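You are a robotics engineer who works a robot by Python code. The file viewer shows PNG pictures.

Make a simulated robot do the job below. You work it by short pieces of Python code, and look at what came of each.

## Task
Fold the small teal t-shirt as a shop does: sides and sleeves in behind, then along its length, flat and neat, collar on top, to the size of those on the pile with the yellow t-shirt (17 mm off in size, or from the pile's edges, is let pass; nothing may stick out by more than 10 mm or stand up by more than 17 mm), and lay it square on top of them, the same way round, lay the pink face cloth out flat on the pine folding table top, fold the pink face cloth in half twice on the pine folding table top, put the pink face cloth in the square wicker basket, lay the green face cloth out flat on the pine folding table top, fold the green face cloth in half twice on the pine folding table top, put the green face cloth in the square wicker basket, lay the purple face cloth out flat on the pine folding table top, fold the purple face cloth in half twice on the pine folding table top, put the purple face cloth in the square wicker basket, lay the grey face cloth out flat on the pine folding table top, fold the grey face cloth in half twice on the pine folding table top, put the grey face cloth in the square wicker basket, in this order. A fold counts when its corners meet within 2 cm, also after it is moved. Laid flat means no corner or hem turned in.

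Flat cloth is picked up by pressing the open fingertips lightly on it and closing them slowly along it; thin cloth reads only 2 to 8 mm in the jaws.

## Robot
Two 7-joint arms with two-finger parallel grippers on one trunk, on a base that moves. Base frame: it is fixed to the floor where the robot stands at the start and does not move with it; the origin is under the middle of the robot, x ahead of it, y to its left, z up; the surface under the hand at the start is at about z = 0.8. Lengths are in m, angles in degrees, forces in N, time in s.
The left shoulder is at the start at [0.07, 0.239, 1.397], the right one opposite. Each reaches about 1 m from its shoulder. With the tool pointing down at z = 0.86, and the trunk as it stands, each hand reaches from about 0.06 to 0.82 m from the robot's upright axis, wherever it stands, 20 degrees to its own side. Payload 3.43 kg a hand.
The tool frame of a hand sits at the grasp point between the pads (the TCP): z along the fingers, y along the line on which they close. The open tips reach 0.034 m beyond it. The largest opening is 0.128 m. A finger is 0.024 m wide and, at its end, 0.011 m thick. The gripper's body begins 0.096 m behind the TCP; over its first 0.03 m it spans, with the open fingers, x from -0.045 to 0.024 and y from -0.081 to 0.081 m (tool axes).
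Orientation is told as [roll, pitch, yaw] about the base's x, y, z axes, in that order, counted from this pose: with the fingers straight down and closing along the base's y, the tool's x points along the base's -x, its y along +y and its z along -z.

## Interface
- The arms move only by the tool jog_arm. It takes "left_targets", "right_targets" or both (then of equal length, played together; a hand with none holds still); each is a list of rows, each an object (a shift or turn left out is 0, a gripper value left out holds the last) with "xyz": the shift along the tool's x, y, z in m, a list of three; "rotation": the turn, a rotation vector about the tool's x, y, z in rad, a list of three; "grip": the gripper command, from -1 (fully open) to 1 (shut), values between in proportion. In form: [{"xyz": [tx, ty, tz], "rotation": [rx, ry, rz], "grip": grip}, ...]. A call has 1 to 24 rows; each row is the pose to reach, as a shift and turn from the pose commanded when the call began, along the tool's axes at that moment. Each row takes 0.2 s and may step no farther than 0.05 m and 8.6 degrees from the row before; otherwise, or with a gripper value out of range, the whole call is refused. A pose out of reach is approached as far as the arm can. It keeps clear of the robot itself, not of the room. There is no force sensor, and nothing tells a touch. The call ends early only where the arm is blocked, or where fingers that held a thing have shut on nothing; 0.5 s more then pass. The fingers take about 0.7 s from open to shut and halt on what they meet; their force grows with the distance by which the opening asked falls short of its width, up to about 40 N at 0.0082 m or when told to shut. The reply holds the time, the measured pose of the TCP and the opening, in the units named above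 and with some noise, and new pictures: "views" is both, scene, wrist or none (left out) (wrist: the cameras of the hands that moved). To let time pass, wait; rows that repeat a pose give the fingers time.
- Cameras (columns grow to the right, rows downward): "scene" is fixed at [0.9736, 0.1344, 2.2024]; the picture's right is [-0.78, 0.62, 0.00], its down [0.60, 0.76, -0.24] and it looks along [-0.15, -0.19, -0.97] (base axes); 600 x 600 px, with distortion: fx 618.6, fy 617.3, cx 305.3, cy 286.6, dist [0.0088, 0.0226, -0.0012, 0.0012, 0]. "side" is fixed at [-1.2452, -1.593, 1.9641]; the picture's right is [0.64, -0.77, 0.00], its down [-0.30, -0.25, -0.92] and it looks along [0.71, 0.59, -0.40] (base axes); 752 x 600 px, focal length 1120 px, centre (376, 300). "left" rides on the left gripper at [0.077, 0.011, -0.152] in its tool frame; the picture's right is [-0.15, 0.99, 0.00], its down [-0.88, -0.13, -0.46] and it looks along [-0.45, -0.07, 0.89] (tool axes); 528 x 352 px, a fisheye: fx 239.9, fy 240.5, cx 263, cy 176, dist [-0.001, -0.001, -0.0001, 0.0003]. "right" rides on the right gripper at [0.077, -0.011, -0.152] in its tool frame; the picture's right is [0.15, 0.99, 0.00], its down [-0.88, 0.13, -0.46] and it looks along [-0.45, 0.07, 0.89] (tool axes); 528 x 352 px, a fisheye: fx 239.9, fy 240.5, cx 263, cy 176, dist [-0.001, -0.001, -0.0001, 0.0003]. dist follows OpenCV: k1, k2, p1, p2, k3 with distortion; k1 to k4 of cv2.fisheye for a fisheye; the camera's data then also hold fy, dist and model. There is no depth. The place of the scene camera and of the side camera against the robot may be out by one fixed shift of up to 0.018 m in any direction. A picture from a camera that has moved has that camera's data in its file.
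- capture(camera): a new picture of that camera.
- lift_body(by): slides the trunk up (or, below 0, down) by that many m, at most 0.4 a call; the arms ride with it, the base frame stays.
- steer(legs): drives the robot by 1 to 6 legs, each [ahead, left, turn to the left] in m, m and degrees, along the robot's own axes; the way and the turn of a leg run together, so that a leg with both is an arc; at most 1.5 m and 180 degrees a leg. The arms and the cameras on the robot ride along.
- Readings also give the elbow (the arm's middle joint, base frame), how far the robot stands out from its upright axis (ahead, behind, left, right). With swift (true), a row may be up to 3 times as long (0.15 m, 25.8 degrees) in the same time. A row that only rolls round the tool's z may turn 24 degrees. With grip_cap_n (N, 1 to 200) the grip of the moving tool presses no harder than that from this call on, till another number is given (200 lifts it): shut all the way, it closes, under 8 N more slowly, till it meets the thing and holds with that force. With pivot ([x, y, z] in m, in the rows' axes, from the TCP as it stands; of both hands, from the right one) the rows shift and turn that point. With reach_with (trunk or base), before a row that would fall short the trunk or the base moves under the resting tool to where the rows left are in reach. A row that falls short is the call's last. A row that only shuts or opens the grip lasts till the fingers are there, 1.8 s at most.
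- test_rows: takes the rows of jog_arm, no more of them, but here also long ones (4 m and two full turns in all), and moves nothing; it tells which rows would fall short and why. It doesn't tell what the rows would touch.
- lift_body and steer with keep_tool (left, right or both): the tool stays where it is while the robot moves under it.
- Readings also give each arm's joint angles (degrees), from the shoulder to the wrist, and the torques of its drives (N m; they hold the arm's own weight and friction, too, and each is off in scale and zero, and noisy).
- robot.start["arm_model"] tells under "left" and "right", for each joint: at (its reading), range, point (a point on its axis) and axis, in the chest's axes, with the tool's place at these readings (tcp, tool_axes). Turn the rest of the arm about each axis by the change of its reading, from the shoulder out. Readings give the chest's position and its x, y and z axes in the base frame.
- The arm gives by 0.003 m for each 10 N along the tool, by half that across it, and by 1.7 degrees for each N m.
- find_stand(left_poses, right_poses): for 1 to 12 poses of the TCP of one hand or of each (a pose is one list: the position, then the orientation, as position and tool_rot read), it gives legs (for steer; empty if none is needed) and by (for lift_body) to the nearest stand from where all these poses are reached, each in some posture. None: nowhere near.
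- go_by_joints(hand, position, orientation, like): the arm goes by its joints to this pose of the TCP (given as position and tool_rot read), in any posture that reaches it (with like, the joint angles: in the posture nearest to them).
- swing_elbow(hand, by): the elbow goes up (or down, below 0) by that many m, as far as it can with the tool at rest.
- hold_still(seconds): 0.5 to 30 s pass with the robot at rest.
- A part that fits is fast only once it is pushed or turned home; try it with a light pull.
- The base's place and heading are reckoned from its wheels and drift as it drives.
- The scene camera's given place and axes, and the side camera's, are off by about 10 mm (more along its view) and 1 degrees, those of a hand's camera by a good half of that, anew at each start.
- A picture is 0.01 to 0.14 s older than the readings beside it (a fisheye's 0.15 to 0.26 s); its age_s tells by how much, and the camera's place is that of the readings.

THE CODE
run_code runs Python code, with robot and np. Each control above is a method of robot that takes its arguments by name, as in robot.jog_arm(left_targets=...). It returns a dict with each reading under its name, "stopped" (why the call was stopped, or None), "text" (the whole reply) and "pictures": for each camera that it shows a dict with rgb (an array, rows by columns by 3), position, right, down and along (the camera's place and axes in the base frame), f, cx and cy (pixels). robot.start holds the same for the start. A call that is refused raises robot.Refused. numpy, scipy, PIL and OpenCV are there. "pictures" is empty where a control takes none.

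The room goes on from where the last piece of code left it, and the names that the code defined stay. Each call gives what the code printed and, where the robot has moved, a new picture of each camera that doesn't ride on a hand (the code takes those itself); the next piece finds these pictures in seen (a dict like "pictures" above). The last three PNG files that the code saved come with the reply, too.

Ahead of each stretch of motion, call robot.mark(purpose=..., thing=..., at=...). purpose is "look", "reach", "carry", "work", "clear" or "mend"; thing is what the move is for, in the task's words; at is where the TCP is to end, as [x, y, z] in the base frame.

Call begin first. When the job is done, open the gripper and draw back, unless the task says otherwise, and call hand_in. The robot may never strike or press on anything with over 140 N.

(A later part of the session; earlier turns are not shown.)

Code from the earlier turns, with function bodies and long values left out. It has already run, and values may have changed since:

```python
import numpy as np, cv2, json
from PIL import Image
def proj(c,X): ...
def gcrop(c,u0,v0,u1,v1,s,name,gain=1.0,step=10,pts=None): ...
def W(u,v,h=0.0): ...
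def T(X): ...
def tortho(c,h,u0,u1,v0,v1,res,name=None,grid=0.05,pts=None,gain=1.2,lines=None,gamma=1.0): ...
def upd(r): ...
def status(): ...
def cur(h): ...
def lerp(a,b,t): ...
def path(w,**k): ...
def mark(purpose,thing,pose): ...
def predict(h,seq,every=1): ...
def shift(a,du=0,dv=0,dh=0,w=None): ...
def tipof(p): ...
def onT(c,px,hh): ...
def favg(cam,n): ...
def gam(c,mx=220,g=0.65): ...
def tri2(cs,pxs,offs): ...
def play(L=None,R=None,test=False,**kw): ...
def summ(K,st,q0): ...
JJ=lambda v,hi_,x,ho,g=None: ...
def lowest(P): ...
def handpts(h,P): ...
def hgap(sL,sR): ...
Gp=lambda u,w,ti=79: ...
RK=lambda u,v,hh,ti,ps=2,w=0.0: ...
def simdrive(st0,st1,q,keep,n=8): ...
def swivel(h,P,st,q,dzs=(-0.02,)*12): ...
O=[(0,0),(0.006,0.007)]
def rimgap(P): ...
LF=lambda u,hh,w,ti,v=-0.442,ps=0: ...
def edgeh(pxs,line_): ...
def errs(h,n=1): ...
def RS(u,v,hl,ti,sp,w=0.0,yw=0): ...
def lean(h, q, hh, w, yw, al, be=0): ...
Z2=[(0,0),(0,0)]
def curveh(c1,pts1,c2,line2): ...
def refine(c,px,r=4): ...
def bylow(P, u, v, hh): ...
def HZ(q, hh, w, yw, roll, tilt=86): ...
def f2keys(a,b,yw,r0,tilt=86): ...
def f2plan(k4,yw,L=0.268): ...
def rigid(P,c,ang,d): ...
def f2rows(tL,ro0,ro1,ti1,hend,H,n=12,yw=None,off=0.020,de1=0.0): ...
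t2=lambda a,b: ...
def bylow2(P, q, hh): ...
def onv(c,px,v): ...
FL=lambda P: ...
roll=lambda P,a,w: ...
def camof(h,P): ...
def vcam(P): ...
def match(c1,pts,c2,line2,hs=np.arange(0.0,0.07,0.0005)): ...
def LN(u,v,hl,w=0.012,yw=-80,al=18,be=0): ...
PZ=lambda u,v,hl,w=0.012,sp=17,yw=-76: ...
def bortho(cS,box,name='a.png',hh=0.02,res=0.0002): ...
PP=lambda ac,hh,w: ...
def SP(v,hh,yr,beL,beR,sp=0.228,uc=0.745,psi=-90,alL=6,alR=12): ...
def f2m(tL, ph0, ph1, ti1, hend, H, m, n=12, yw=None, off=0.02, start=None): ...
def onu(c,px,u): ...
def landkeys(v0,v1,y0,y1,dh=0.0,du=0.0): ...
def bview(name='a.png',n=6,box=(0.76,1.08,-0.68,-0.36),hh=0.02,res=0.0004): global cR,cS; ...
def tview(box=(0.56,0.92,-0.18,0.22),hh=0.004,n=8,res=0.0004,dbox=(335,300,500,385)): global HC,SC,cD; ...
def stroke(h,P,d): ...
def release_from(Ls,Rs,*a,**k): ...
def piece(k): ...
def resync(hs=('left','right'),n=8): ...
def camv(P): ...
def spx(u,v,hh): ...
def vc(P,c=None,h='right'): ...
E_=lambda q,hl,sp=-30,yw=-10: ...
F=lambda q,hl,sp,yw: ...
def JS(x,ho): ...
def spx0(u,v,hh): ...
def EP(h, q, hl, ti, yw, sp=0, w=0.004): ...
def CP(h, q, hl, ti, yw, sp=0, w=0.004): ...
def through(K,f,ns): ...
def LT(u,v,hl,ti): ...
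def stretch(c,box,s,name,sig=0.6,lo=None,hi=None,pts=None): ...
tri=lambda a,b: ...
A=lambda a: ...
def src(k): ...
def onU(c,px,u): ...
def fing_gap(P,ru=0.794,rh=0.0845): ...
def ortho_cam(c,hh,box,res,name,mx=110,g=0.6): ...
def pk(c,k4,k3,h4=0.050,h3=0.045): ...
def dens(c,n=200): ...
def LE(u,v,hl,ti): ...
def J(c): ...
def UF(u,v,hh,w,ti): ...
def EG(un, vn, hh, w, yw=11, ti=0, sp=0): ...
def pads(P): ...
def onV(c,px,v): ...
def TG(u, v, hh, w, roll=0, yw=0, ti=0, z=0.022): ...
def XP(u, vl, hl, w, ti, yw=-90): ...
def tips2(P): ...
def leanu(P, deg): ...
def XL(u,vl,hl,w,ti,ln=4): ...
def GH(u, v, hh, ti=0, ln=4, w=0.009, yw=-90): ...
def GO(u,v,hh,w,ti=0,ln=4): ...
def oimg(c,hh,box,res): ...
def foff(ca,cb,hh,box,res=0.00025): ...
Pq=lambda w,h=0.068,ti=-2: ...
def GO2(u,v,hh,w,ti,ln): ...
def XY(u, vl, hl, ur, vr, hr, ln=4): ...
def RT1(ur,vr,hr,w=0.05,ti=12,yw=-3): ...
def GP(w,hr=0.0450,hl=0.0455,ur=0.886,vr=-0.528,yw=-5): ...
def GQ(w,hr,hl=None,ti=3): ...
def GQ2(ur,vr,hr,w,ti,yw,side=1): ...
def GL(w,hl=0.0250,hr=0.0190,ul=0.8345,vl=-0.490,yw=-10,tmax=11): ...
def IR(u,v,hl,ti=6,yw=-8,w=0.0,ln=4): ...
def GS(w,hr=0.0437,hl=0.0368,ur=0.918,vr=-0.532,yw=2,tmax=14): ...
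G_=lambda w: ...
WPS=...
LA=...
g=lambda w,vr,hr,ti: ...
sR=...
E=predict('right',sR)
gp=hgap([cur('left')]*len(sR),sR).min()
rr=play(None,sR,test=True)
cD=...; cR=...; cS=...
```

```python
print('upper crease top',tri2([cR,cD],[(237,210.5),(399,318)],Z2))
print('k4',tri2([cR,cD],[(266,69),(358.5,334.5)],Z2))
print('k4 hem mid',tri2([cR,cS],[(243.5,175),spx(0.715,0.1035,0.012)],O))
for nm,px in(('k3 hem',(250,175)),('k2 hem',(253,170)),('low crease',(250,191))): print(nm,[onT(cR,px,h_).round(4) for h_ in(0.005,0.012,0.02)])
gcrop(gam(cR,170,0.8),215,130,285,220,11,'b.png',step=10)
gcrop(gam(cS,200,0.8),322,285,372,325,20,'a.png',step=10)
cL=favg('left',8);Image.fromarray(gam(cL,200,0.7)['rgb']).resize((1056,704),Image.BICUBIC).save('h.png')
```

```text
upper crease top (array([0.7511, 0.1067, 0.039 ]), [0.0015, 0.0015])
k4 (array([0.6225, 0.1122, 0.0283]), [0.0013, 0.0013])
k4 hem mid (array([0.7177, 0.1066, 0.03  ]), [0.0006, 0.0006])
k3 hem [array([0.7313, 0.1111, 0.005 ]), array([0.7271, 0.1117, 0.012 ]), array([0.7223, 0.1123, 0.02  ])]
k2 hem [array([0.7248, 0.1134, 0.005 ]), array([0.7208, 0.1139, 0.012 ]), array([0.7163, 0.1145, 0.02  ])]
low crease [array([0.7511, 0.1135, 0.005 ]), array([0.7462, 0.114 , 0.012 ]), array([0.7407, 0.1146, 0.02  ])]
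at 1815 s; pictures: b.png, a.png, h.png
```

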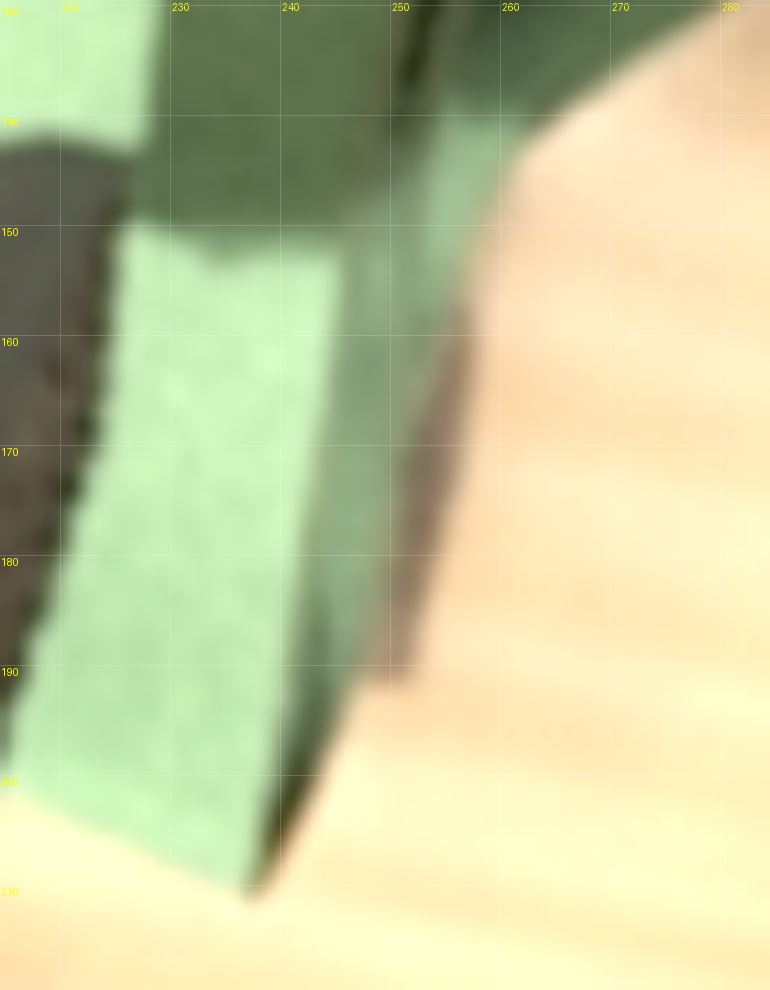

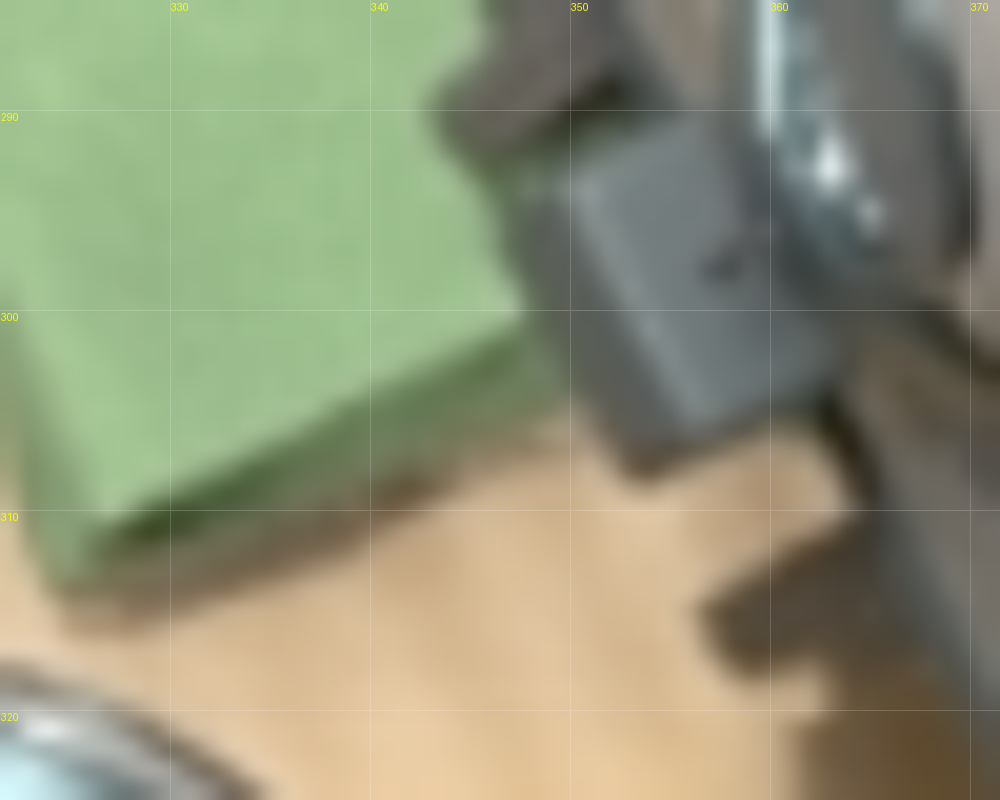

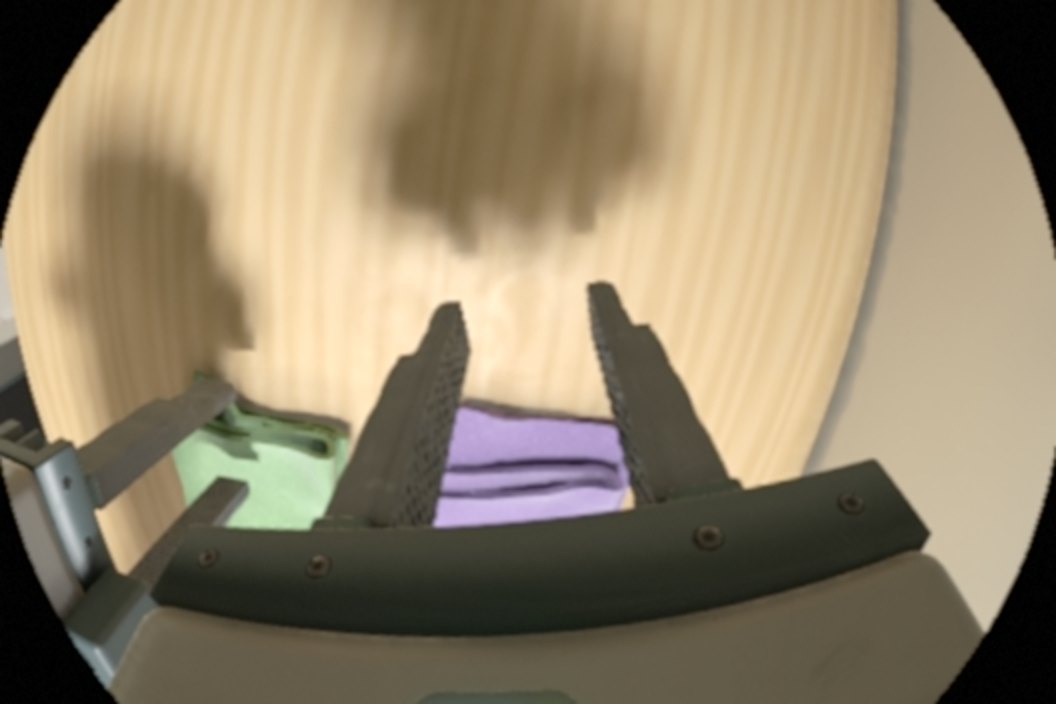

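```python
cL=favg('left',20);print(T(cL['position']))
pts=[proj(cL,W(u_,0.112,h_)[None])[0] for u_ in(0.70,0.72,0.74) for h_ in(0.0,0.01,0.02,0.03)]
gcrop(gam(cL,170,0.8),105,185,185,240,13,'b.png',step=0,pts=pts);print(np.round(pts,1).tolist())
```

```text
[0.83681555 0.27702722 0.26976642]
[[134.2, 206.1], [131.6, 209.7], [128.8, 213.6], [125.9, 217.7], [147.3, 207.3], [144.9, 211.0], [142.4, 215.0], [139.8, 219.2], [160.9, 208.5], [158.8, 212.3], [156.6, 216.4], [154.4, 220.6]]
at 1815 s; pictures: b.png
```

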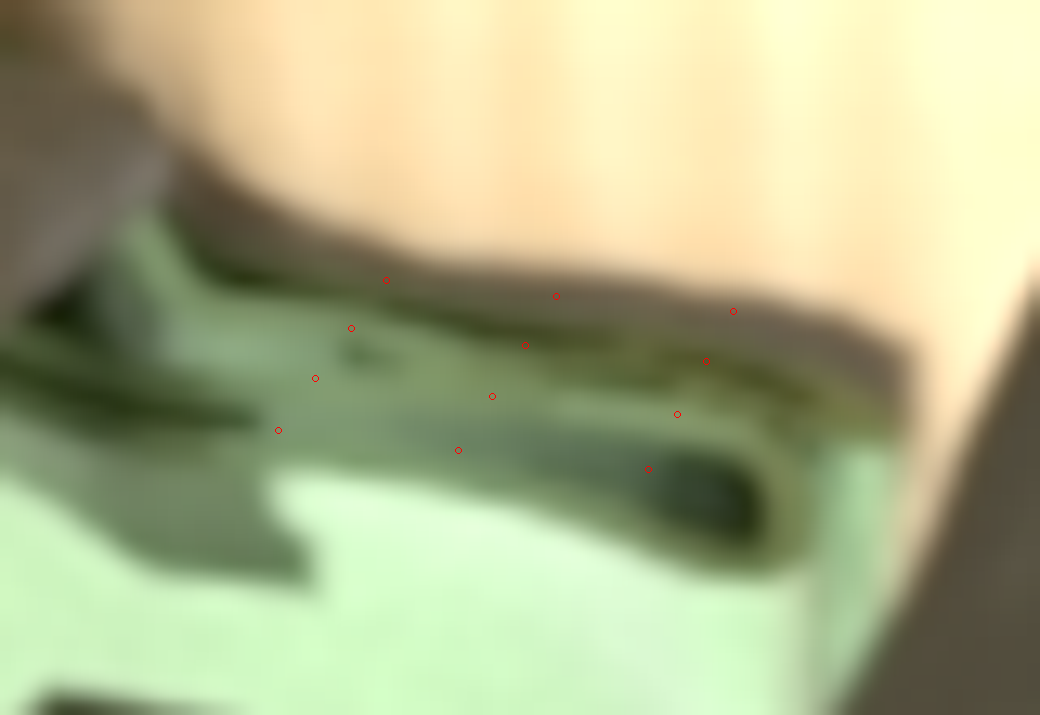

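```python
G_=lambda w:GS(w,hr=0.0212,hl=0.0188,ur=0.716,vr=0.083,yw=0,tmax=8)
A0=G_(0.040);Pl=G_(0.005)
seq=[lerp(cur('right'),shift(A0,dh=0.022),0.55),shift(A0,dh=0.018),shift(A0,dh=0.006),A0]+[G_(w_) for w_ in (0.034,0.028,0.022,0.016)]+[(G_(0.010)[0],Pl[1],0.0),(Pl[0],Pl[1],0.0),(Pl[0],Pl[1],0.0)]
Pz=seq[-1];seq+=[shift(Pz,dh=0.005),shift(Pz,0,-0.002,0.016),shift(Pz,0,-0.006,0.028)]
E=predict('right',seq);gp=hgap([cur('left')]*len(seq),seq).min();print(gp)
if gp>0.03:
    mark('mend','green face cloth',Pl);r=play(None,seq,grip_cap_n=20);status()
    cR=favg('right',8);gcrop(gam(cR,200,0.7),130,50,360,260,4,'b.png',step=0)
    cL=favg('left',12);gcrop(gam(cL,170,0.8),70,170,190,270,8,'a.png',step=0)
```

```text
right elbow v range -0.21 -0.19 h min 0.31 end [ 0.6  -0.21  0.32] q [48, -5, -78, 77, 40, -100, 77] res 0.0002
0.021
at 1815 s; pictures: none, as the robot has not moved
```

```python
mark('mend','green face cloth',Pl);r=play(None,seq,grip_cap_n=20);status()
cR=favg('right',8);gcrop(gam(cR,200,0.7),130,50,360,260,4,'b.png',step=0)
cL=favg('left',12);gcrop(gam(cL,170,0.8),70,170,190,270,8,'a.png',step=0)
```

```text
left tcp [0.8569 0.2143 0.1184] err [-0.2  2.5 -0.3] ori [-76.    5.4  -4.8] w 0.0499 elbow [0.61 0.43 0.45] q [67, 36, -90, 86, 64, -76, -22]
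right tcp [0.7138 0.0841 0.0825] err [ 0.1 -0.1  0.1] ori [ 0.1 -7.8 -4. ] w 0.0043 elbow [ 0.6  -0.21  0.32] q [48, -5, -78, 78, 40, -101, 77]
t 1818.4 stopped None chest z 1.396
at 1818 s; pictures: scene, side, b.png, a.png
```

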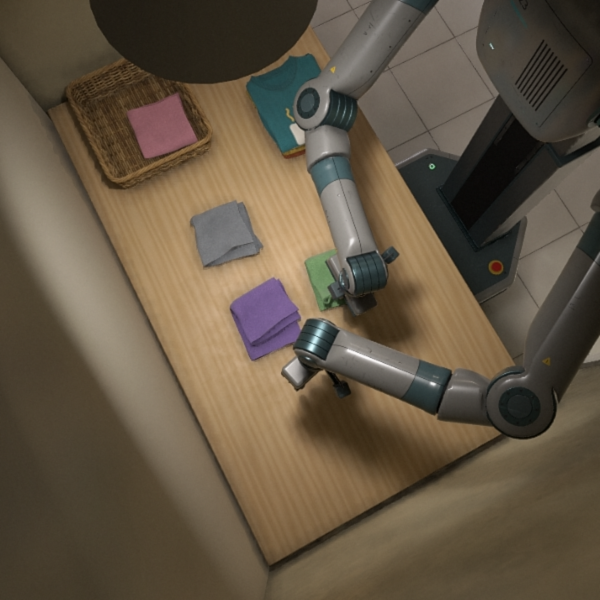

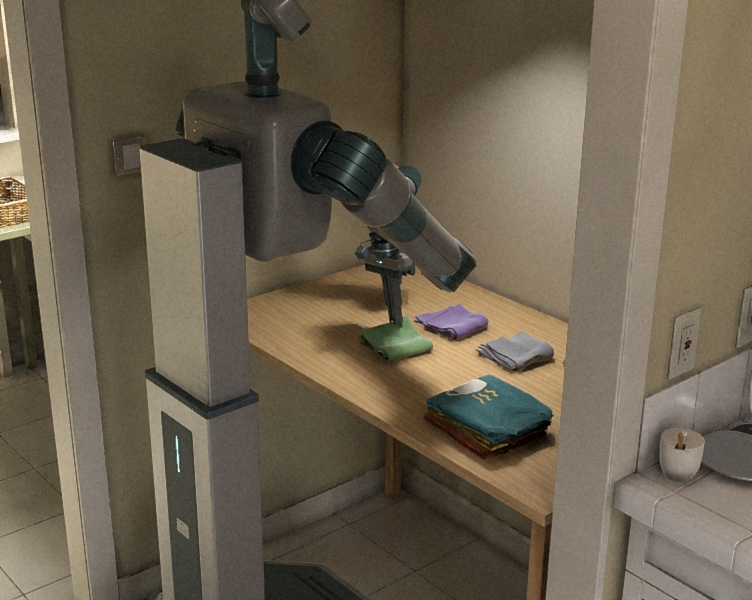

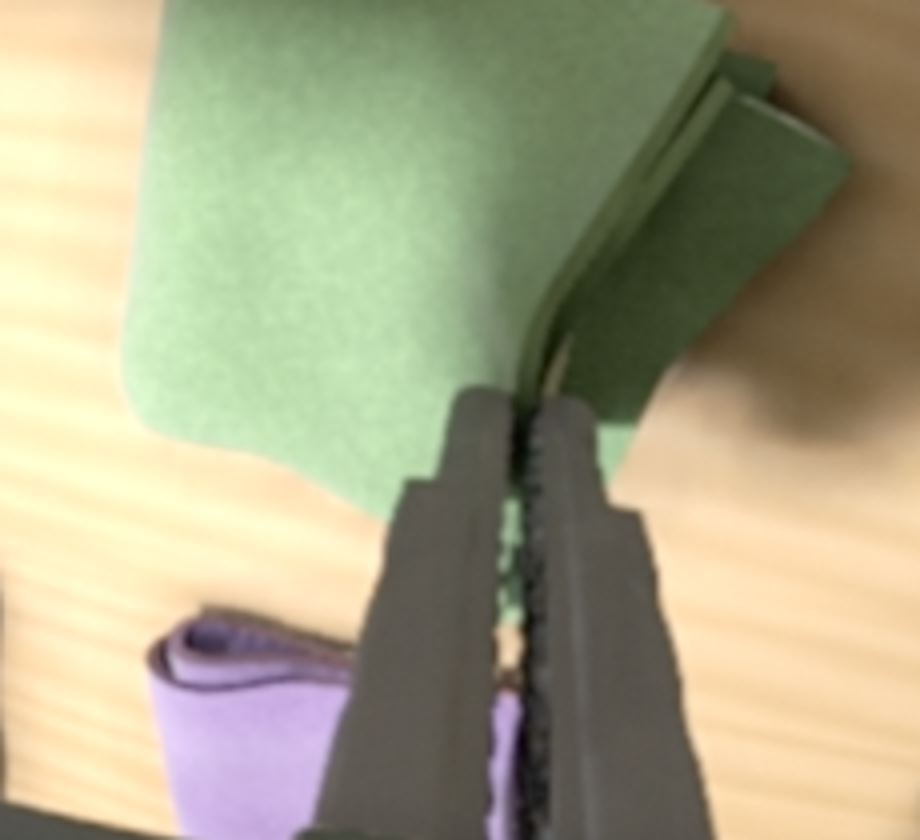

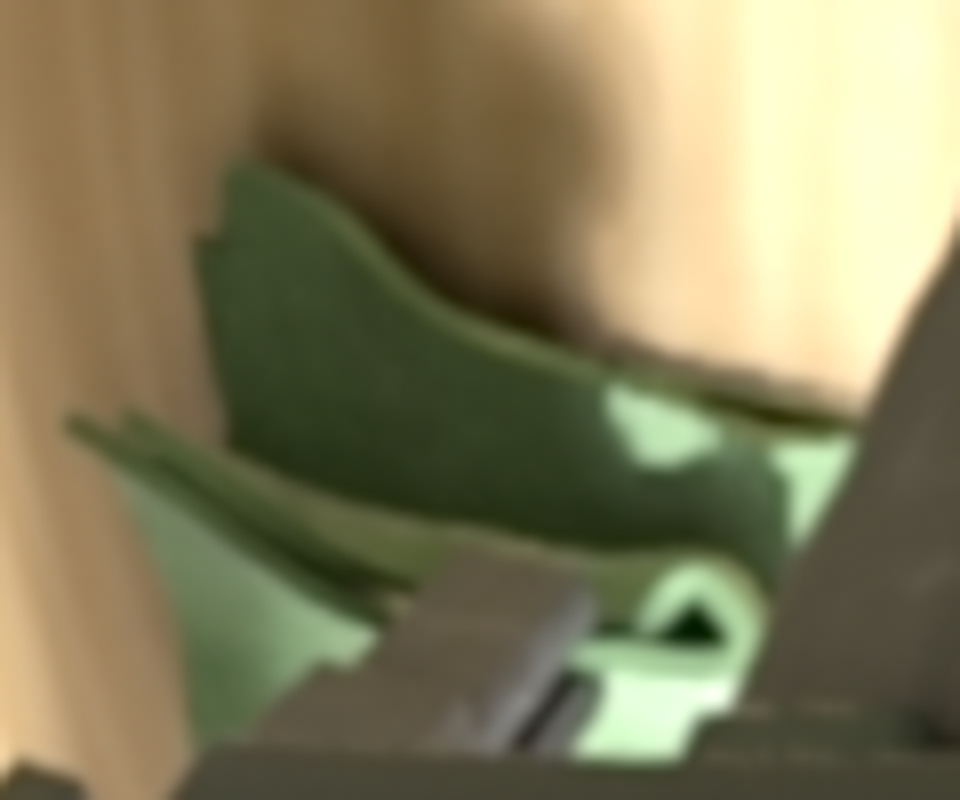

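```python
print(tipof(cur('right')))
LA=[(0.071,0.066,6,0),(0.056,0.088,3,0),(0.034,0.107,0,-3),(0.006,0.118,-4,-7),(-0.025,0.118,-9,-10),(-0.055,0.107,-14,-12),(-0.082,0.088,-19,-10),(-0.104,0.064,-24,-7),(-0.119,0.040,-28,-3),(-0.127,0.022,-31,0),(-0.130,0.015,-32,0)]
sR=[GH(0.716,v,h,ti,4,yw=-90-yw_) for v,h,ti,yw_ in LA]
g=lambda w,vl,hl,ti:GQ2(0.716,vl,hl,w,ti,0,1)
# the right finger is the lower one; it backs away to the right
sR+=[g(0.016,-0.134,0.013,-32),g(0.030,-0.143,0.011,-31),g(0.044,-0.156,0.011,-28),g(0.050,-0.170,0.016,-24),g(0.050,-0.178,0.032,-19),g(0.050,-0.180,0.058,-13),g(0.050,-0.178,0.080,-8)]
print([tips2(P) for P in sR[10:14]]);print(min(np.array([T(x) for x in handpts('right',P)])[:,2][np.array([T(x) for x in handpts('right',P)])[:,1]<-0.25].min(initial=1) for P in sR))
E=predict('right',sR);rr=play(None,sR,test=True)
if 'every row' in rr['text'] and E[:,2].min()>0.195:
    mark('mend','green face cloth',sR[10]);r=play(None,sR,grip_cap_n=25);status()
    cR=favg('right',8);Image.fromarray(gam(cR,230,0.7)['rgb']).resize((1056,704),Image.BICUBIC).save('h.png')
    cS=favg('scene',12);tortho(gam(dict(cS),200,0.85),0.008,0.58,0.80,-0.20,0.18,0.0004,'a.png',grid=0.02,gain=1.0)
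    cD=favg('side',10);gcrop(gam(cD,200,0.8),345,305,485,390,7,'d.png',1.0,10)
```

```text
[0.716      0.07952433 0.04884793]
[[[0.716, -0.13, 0.015], [0.716, -0.13, 0.015]], [[0.7154, -0.1204, 0.0215], [0.716, -0.134, 0.013]], [[0.715, -0.1173, 0.0264], [0.716, -0.143, 0.011]], [[0.7146, -0.1172, 0.0316], [0.716, -0.156, 0.011]]]
0.08048464178966919
right elbow v range -0.52 -0.23 h min 0.29 end [ 0.53 -0.49  0.32] q [40, 33, -63, 111, 50, -90, 65] res 0.0001
test 18 rows: every row is in reach
left tcp [0.857  0.2128 0.1188] err [-0.1  1.   0.1] ori [-76.    5.4  -4.8] w 0.0499 elbow [0.61 0.43 0.45] q [67, 36, -90, 86, 64, -76, -22]
right tcp [ 0.7141 -0.1594  0.1174] err [ 0.6 -1.4  0.3] ori [-0.   8.1 -4. ] w 0.0505 elbow [ 0.53 -0.49  0.32] q [40, 33, -64, 112, 50, -90, 66]
t 1822.7 stopped None chest z 1.3961
at 1823 s; pictures: scene, side, h.png, a.png, d.png
```

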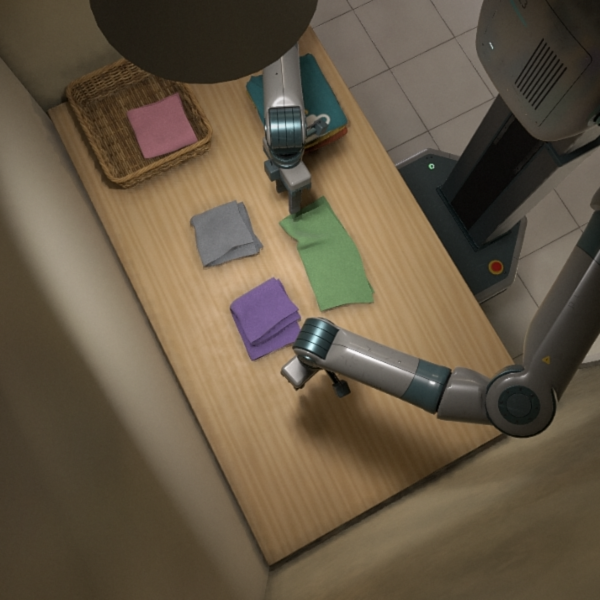

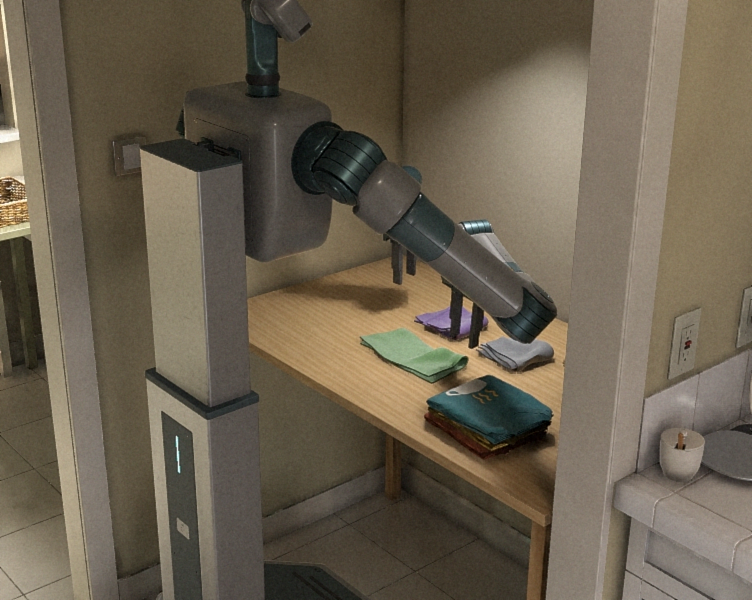

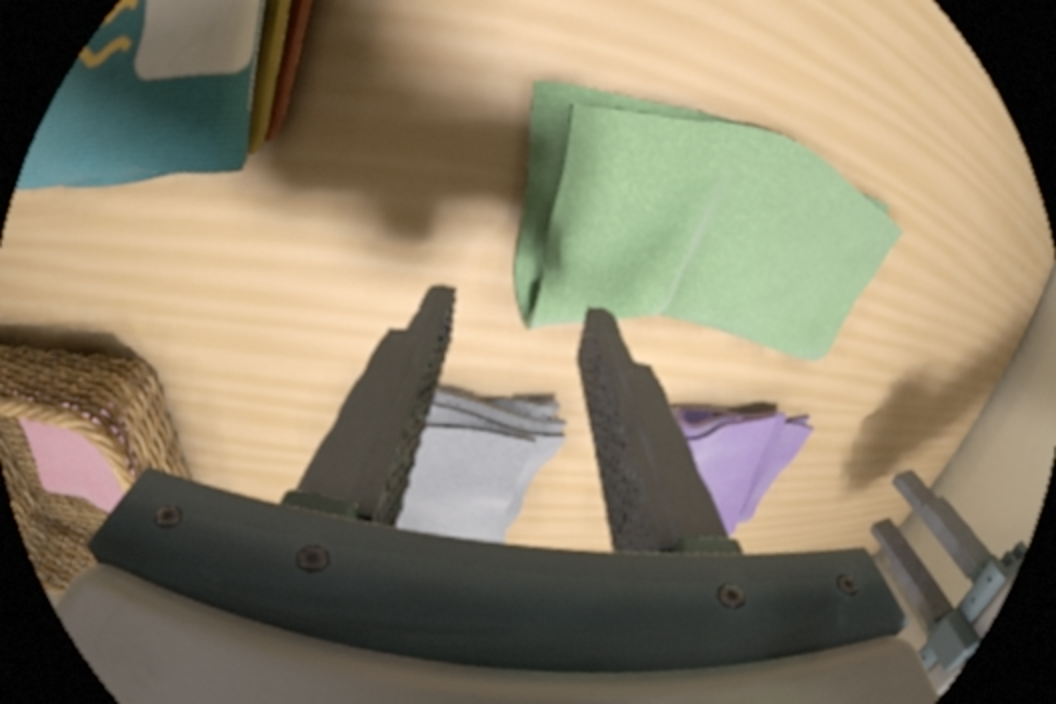

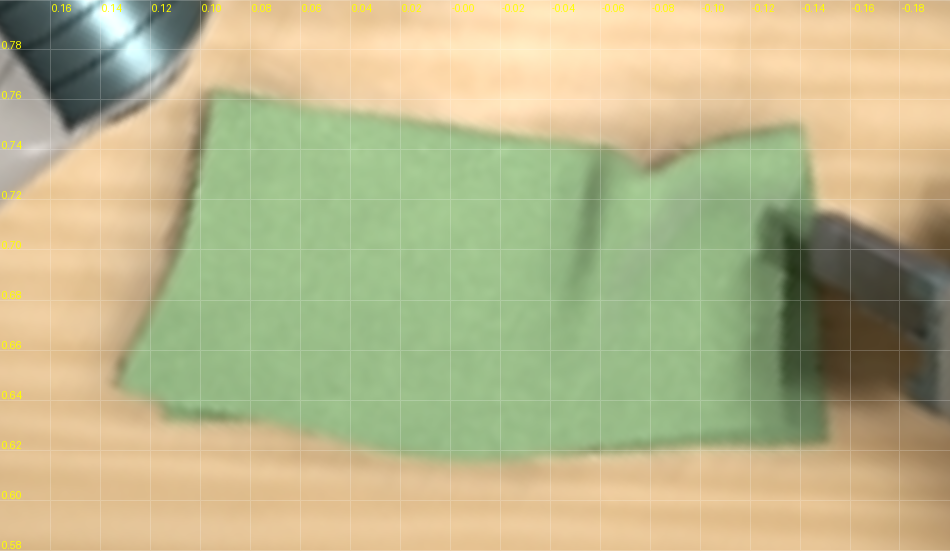

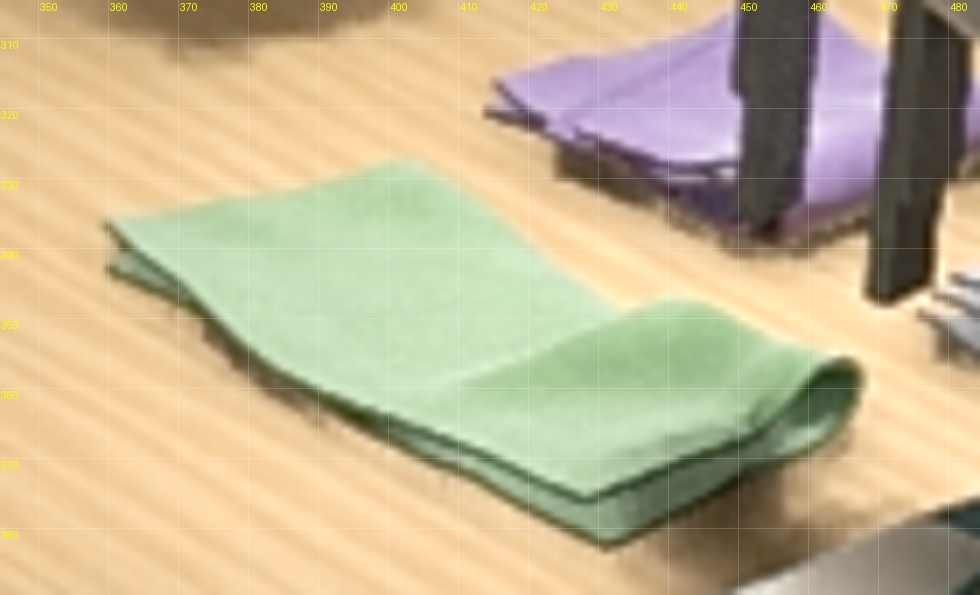

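```python
HV=GQ2(0.862,-0.520,0.050,0.044,-5,-5,0)
sR=path([cur('right'),GO2(0.745,-0.21,0.105,0.05,-6,6),GO2(0.80,-0.33,0.128,0.048,-4,8),GO2(0.845,-0.45,0.128,0.046,-4,6),GO2(0.860,-0.525,0.105,0.044,-5,4),shift(HV,dh=0.02),HV],step=0.04)
print(tips2(HV),min(rimgap(P)[0] for P in sR[-6:]),min(rimgap(P)[1] for P in sR[-10:]),np.array([T(x) for x in handpts('right',HV)])[:,1].min())
E=predict('right',sR);rr=play(None,sR,test=True)
if 'every row' in rr['text'] and E[:,2].min()>0.195 and E[:,1].min()>-0.595:
    mark('mend','pink face cloth',HV);r=play(None,sR);status()
    cR=favg('right',16);cS=favg('scene',12)
    gcrop(gam(cR,150,0.7),200,70,330,240,6,'b.png',1.0,10)
    ortho_cam(cR,0.02,(0.80,0.96,-0.60,-0.49),0.00016,'c.png',150,0.7);print(T(cR['position']))
```

```text
[[0.862, -0.52, 0.05], [0.8584, -0.5637, 0.0462]] 0.051 0.032 -0.6391044970942249
right elbow v range -0.6 -0.5 h min 0.33 end [ 0.51 -0.58  0.4 ] q [46, 49, -55, 63, 70, -72, 13] res 0.0
test 13 rows: every row is in reach
at 1823 s; pictures: scene, side
```

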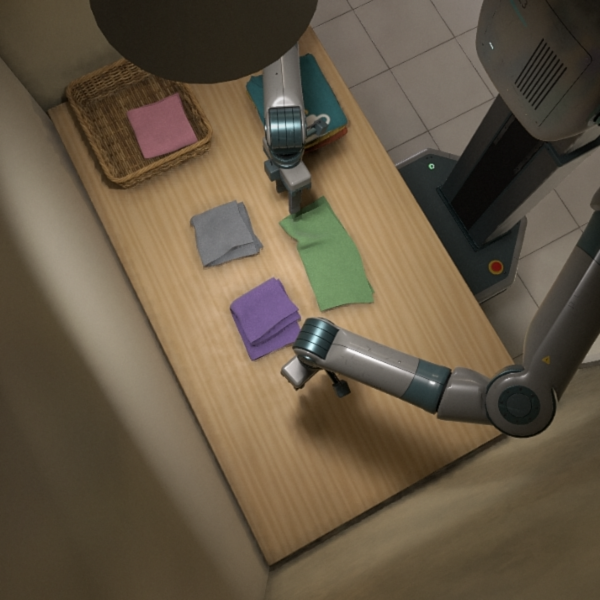

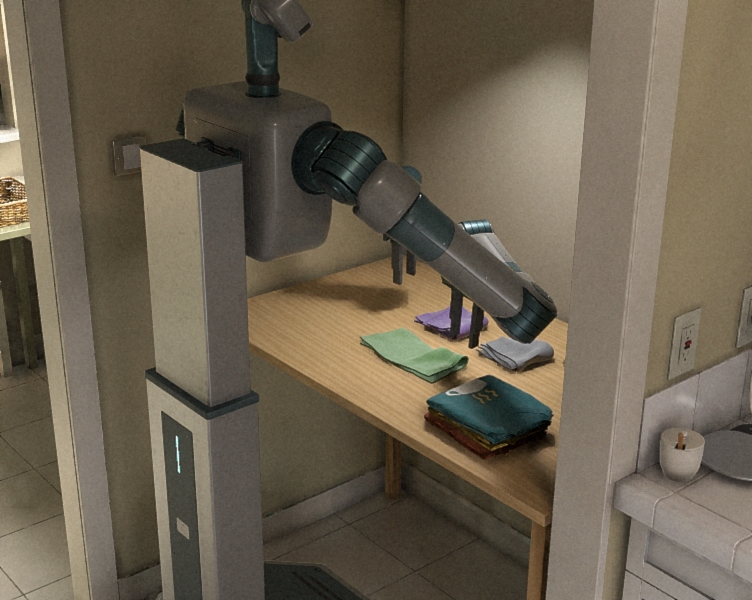

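```python
mark('mend','pink face cloth',HV)
r=robot.swing_elbow(hand='right',by=-0.045);upd(r);status()
E=predict('right',sR)
if E[:,2].min()>0.195 and E[:,1].min()>-0.59:
    r=play(None,sR);status()
    cR=favg('right',16);cS=favg('scene',12)
    gcrop(gam(cR,150,0.7),200,70,330,240,6,'b.png',1.0,10)
    ortho_cam(cR,0.02,(0.80,0.96,-0.60,-0.49),0.00016,'c.png',150,0.7);print(T(cR['position']))
```

```text
left tcp [0.8571 0.2135 0.1185] err [-0.   1.7 -0.2] ori [-76.    5.4  -4.8] w 0.0499 elbow [0.61 0.43 0.45] q [67, 36, -90, 86, 64, -76, -22]
right tcp [ 0.7137 -0.1593  0.117 ] err [ 0.2 -1.3 -0.1] ori [-0.   8.  -3.8] w 0.0505 elbow [ 0.5  -0.46  0.28] q [32, 29, -52, 112, 45, -98, 59]
t 1823.6 stopped None chest z 1.3959
right elbow v range -0.58 -0.47 h min 0.29 end [ 0.51 -0.57  0.37] q [40, 46, -41, 63, 62, -78, 10] res 0.0
left tcp [0.8572 0.2123 0.1187] err [ 0.1  0.5 -0. ] ori [-76.    5.4  -4.8] w 0.0499 elbow [0.61 0.43 0.45] q [67, 36, -90, 86, 64, -76, -22]
right tcp [ 0.858  -0.5448  0.0818] err [ 0.4 -0.2 -0.1] ori [-4.9  4.7 -4.1] w 0.0444 elbow [ 0.5  -0.57  0.37] q [39, 46, -39, 65, 61, -79, 10]
t 1827.5 stopped None chest z 1.3959
[ 0.77216977 -0.55907966  0.21549734]
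at 1828 s; pictures: scene, side, b.png, c.png
```

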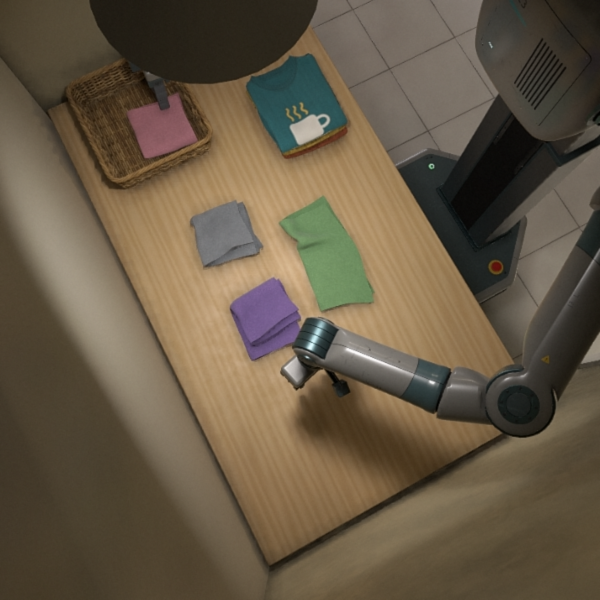

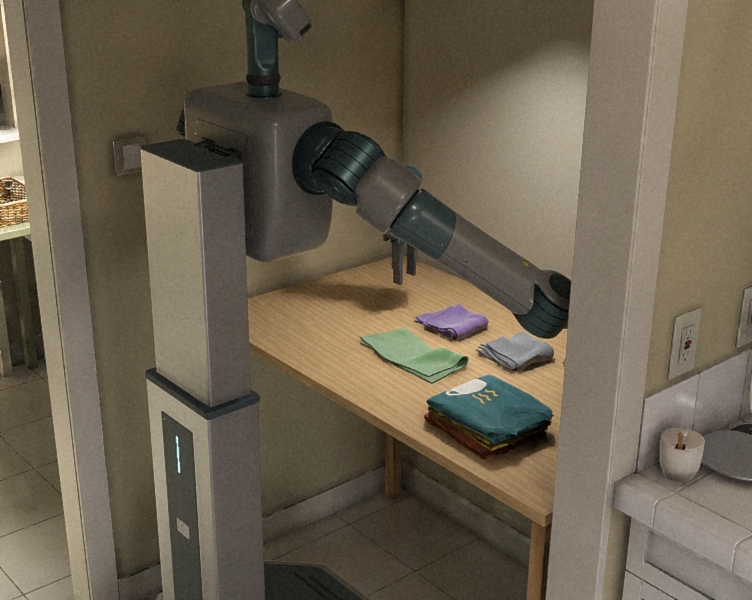

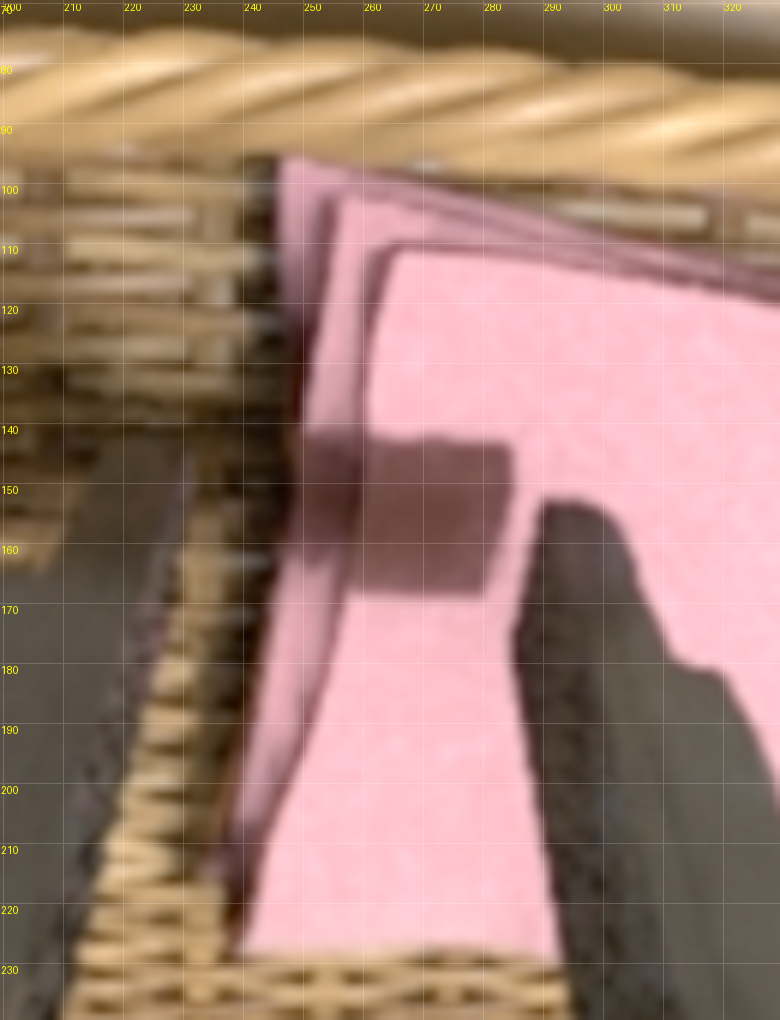

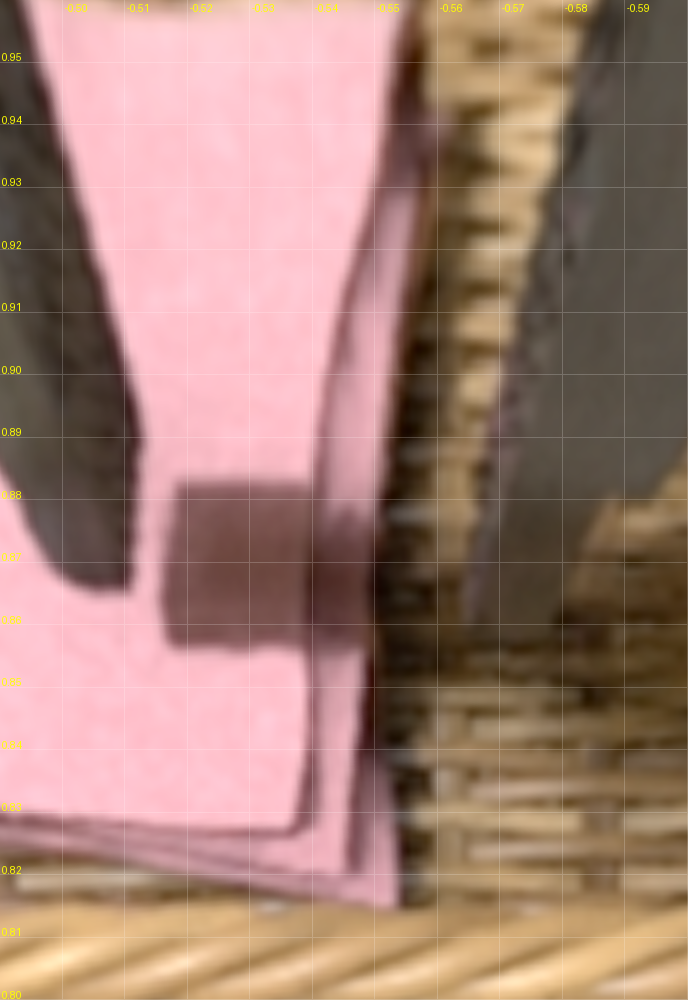

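```python
p=proj(cR,W(0.828,-0.42,0.025)[None])[0];print(p)
gcrop(gam(cR,170,0.7),int(p[0])-60,int(p[1])-25,int(p[0])+30,int(p[1])+25,12,'b.png',1.0,0)
ortho_cam(cR,0.02,(0.805,0.86,-0.57,-0.39),0.00016,'c.png',150,0.7)
for nm in ('cP4','cP5','cP6','cG9','cP1'):
    c=globals()[nm];print(nm,T(c['position']).round(3))
```

```text
[386.46787036 125.42893949]
cP4 [ 0.798 -0.521  0.259]
cP5 [ 0.798 -0.521  0.259]
cP6 [ 0.797 -0.531  0.259]
cG9 [ 0.793 -0.509  0.234]
cP1 [ 0.741 -0.54   0.217]
at 1828 s; pictures: b.png, c.png
```

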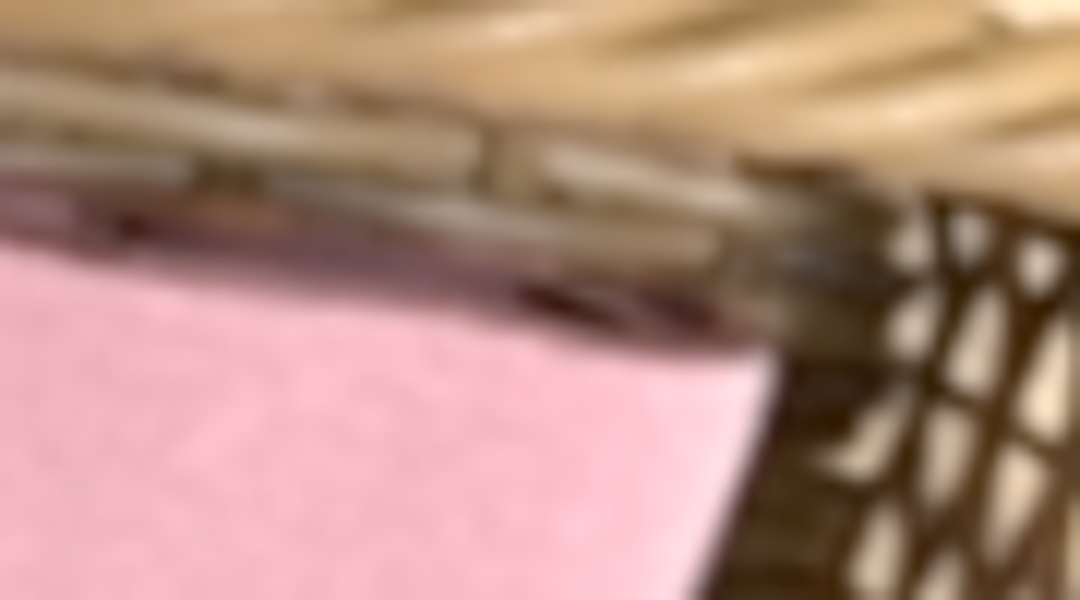

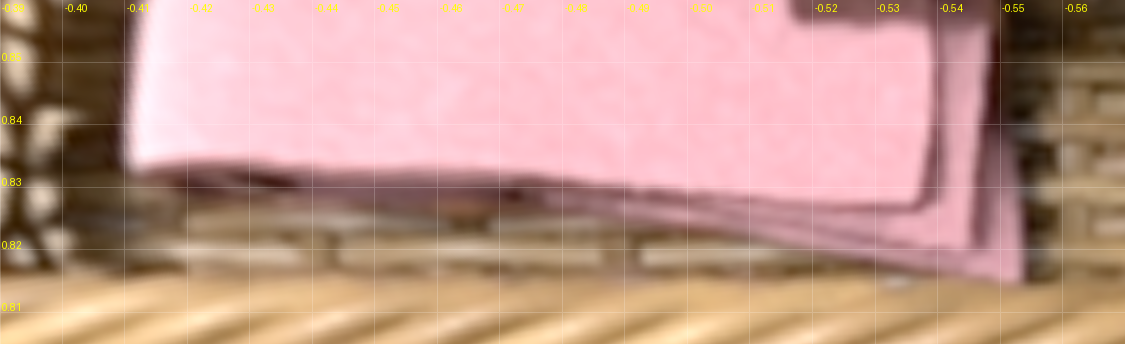

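```python
cK0=cR
GLp=lambda w:GL(w,hl=0.0248,hr=0.0192,ul=0.874,vl=-0.5225,yw=-5,tmax=10)
A0=GLp(0.037);Pl=GLp(0.005)
seq=[lerp(cur('right'),shift(A0,dh=0.014),0.7),shift(A0,dh=0.006),A0,GLp(0.031),GLp(0.026),GLp(0.021),GLp(0.016),(GLp(0.010)[0],Pl[1],0.0),(Pl[0],Pl[1],0.0),(Pl[0],Pl[1],0.0)]
Pz=seq[-1];seq+=[shift(Pz,dh=0.005),shift(Pz,0,0,0.014),shift(Pz,0,0,0.022)]
print(np.array([T(x) for x in handpts('right',A0)])[:,1].min(),tips2(A0));E=predict('right',seq)
if E[:,1].min()>-0.59:
    r=play(None,seq,grip_cap_n=12);status()
    cR=favg('right',16);cS=favg('scene',12)
    gcrop(gam(cR,130,0.6),200,60,330,230,6,'b.png',1.0,10)
    ortho_cam(cR,0.016,(0.80,0.90,-0.59,-0.49),0.00014,'c.png',130,0.6);print(T(cR['position']))
```

```text
-0.6476464403437036 [[0.874, -0.5225, 0.0248], [0.8712, -0.559, 0.0192]]
right elbow v range -0.56 -0.55 h min 0.36 end [ 0.52 -0.56  0.37] q [41, 43, -38, 59, 64, -78, 5] res 0.0001
left tcp [0.8573 0.2125 0.1187] err [ 0.1  0.6 -0. ] ori [-76.    5.4  -4.8] w 0.0499 elbow [0.61 0.43 0.45] q [67, 36, -90, 86, 64, -76, -22]
right tcp [ 0.8713 -0.5306  0.0796] err [ 0.4  0.  -0.2] ori [-5.2  9.7 -4.7] w 0.0052 elbow [ 0.51 -0.56  0.37] q [40, 44, -37, 60, 64, -79, 6]
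t 1830.7 stopped None chest z 1.3958
[ 0.7842917  -0.55671002  0.21105024]
at 1831 s; pictures: scene, side, b.png, c.png
```

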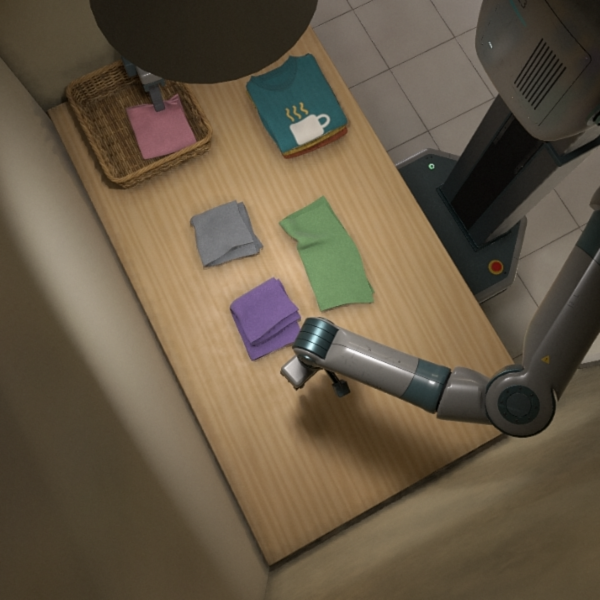

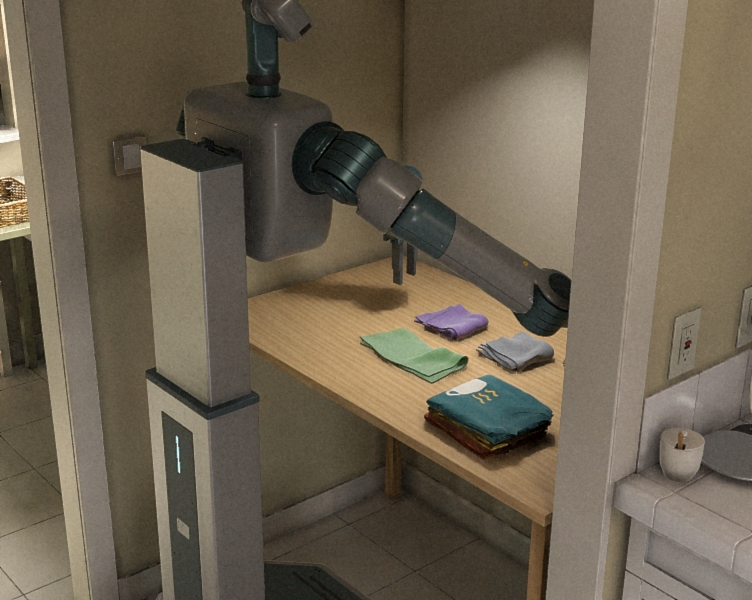

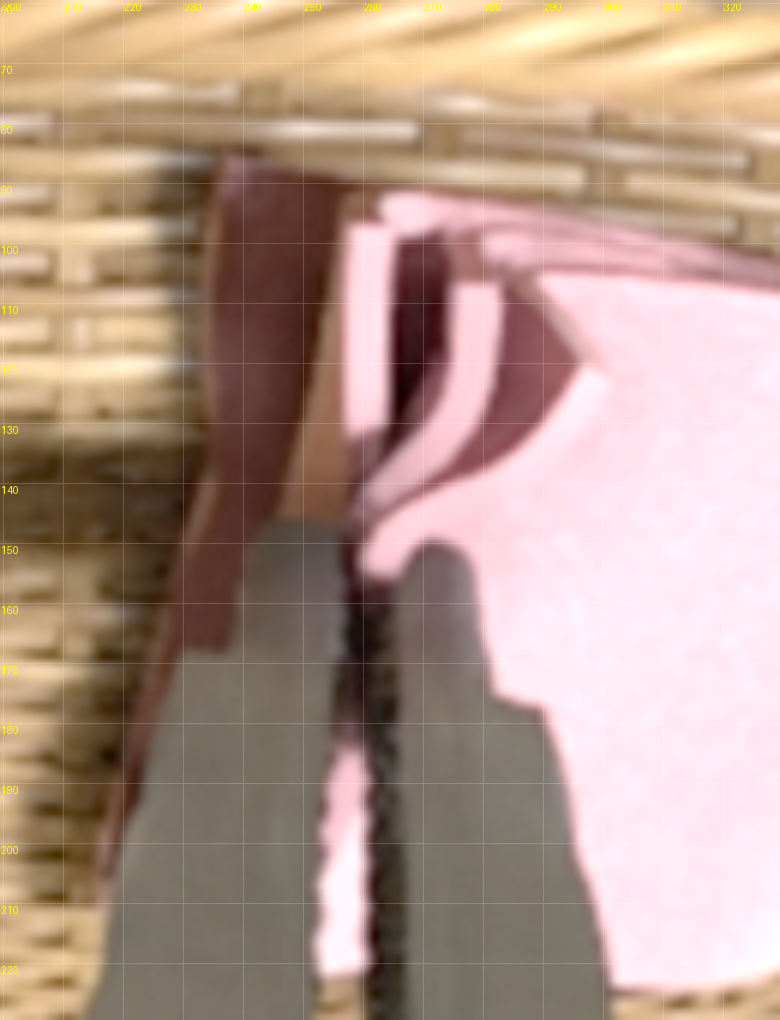

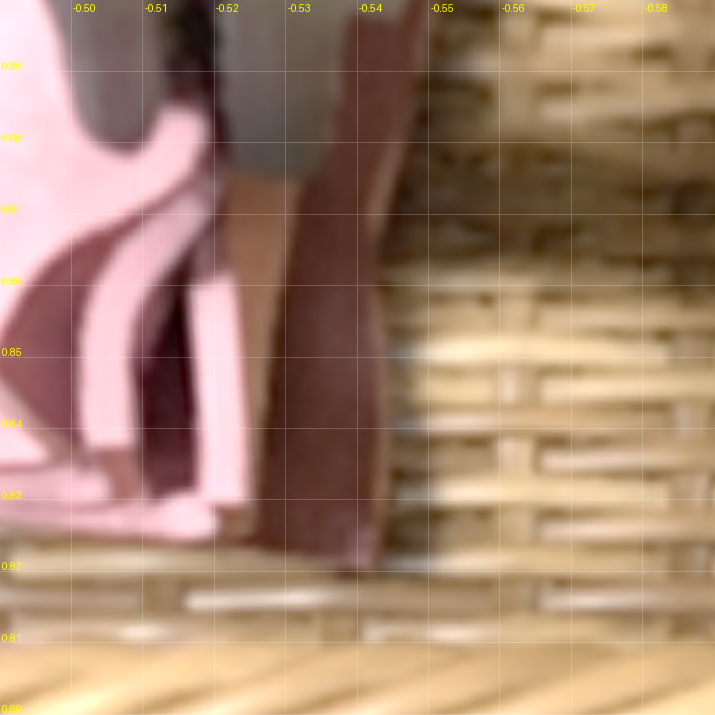

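```python
cK1=cR;cS1=cS
P0=cur('right');seq=[shift(P0,-0.001,-0.002,0.001),shift(P0,-0.002,-0.006,0.001),shift(P0,-0.003,-0.008,0.0)]
r=play(None,seq,grip_cap_n=12);status()
cR=favg('right',16);cS=favg('scene',12)
gcrop(gam(cR,170,0.7),200,60,330,230,6,'b.png',1.0,10)
ortho_cam(cR,0.012,(0.80,0.96,-0.59,-0.49),0.00016,'c.png',110,0.55);print(T(cR['position']))
tortho(gam(dict(cS),150,0.8),0.02,0.79,0.99,-0.60,-0.39,0.00024,'a.png',grid=0.01,gain=1.0)
```

```text
left tcp [0.8573 0.2124 0.1187] err [ 0.2  0.5 -0. ] ori [-76.    5.4  -4.8] w 0.0499 elbow [0.61 0.43 0.45] q [67, 36, -90, 86, 64, -76, -22]
right tcp [ 0.8682 -0.5388  0.08  ] err [ 0.2 -0.1  0.2] ori [-5.2  9.7 -4.6] w 0.0061 elbow [ 0.51 -0.56  0.37] q [40, 44, -37, 60, 64, -79, 5]
t 1832.2 stopped None chest z 1.3959
[ 0.78123826 -0.56476028  0.2112489 ]
at 1832 s; pictures: scene, side, b.png, c.png, a.png
```

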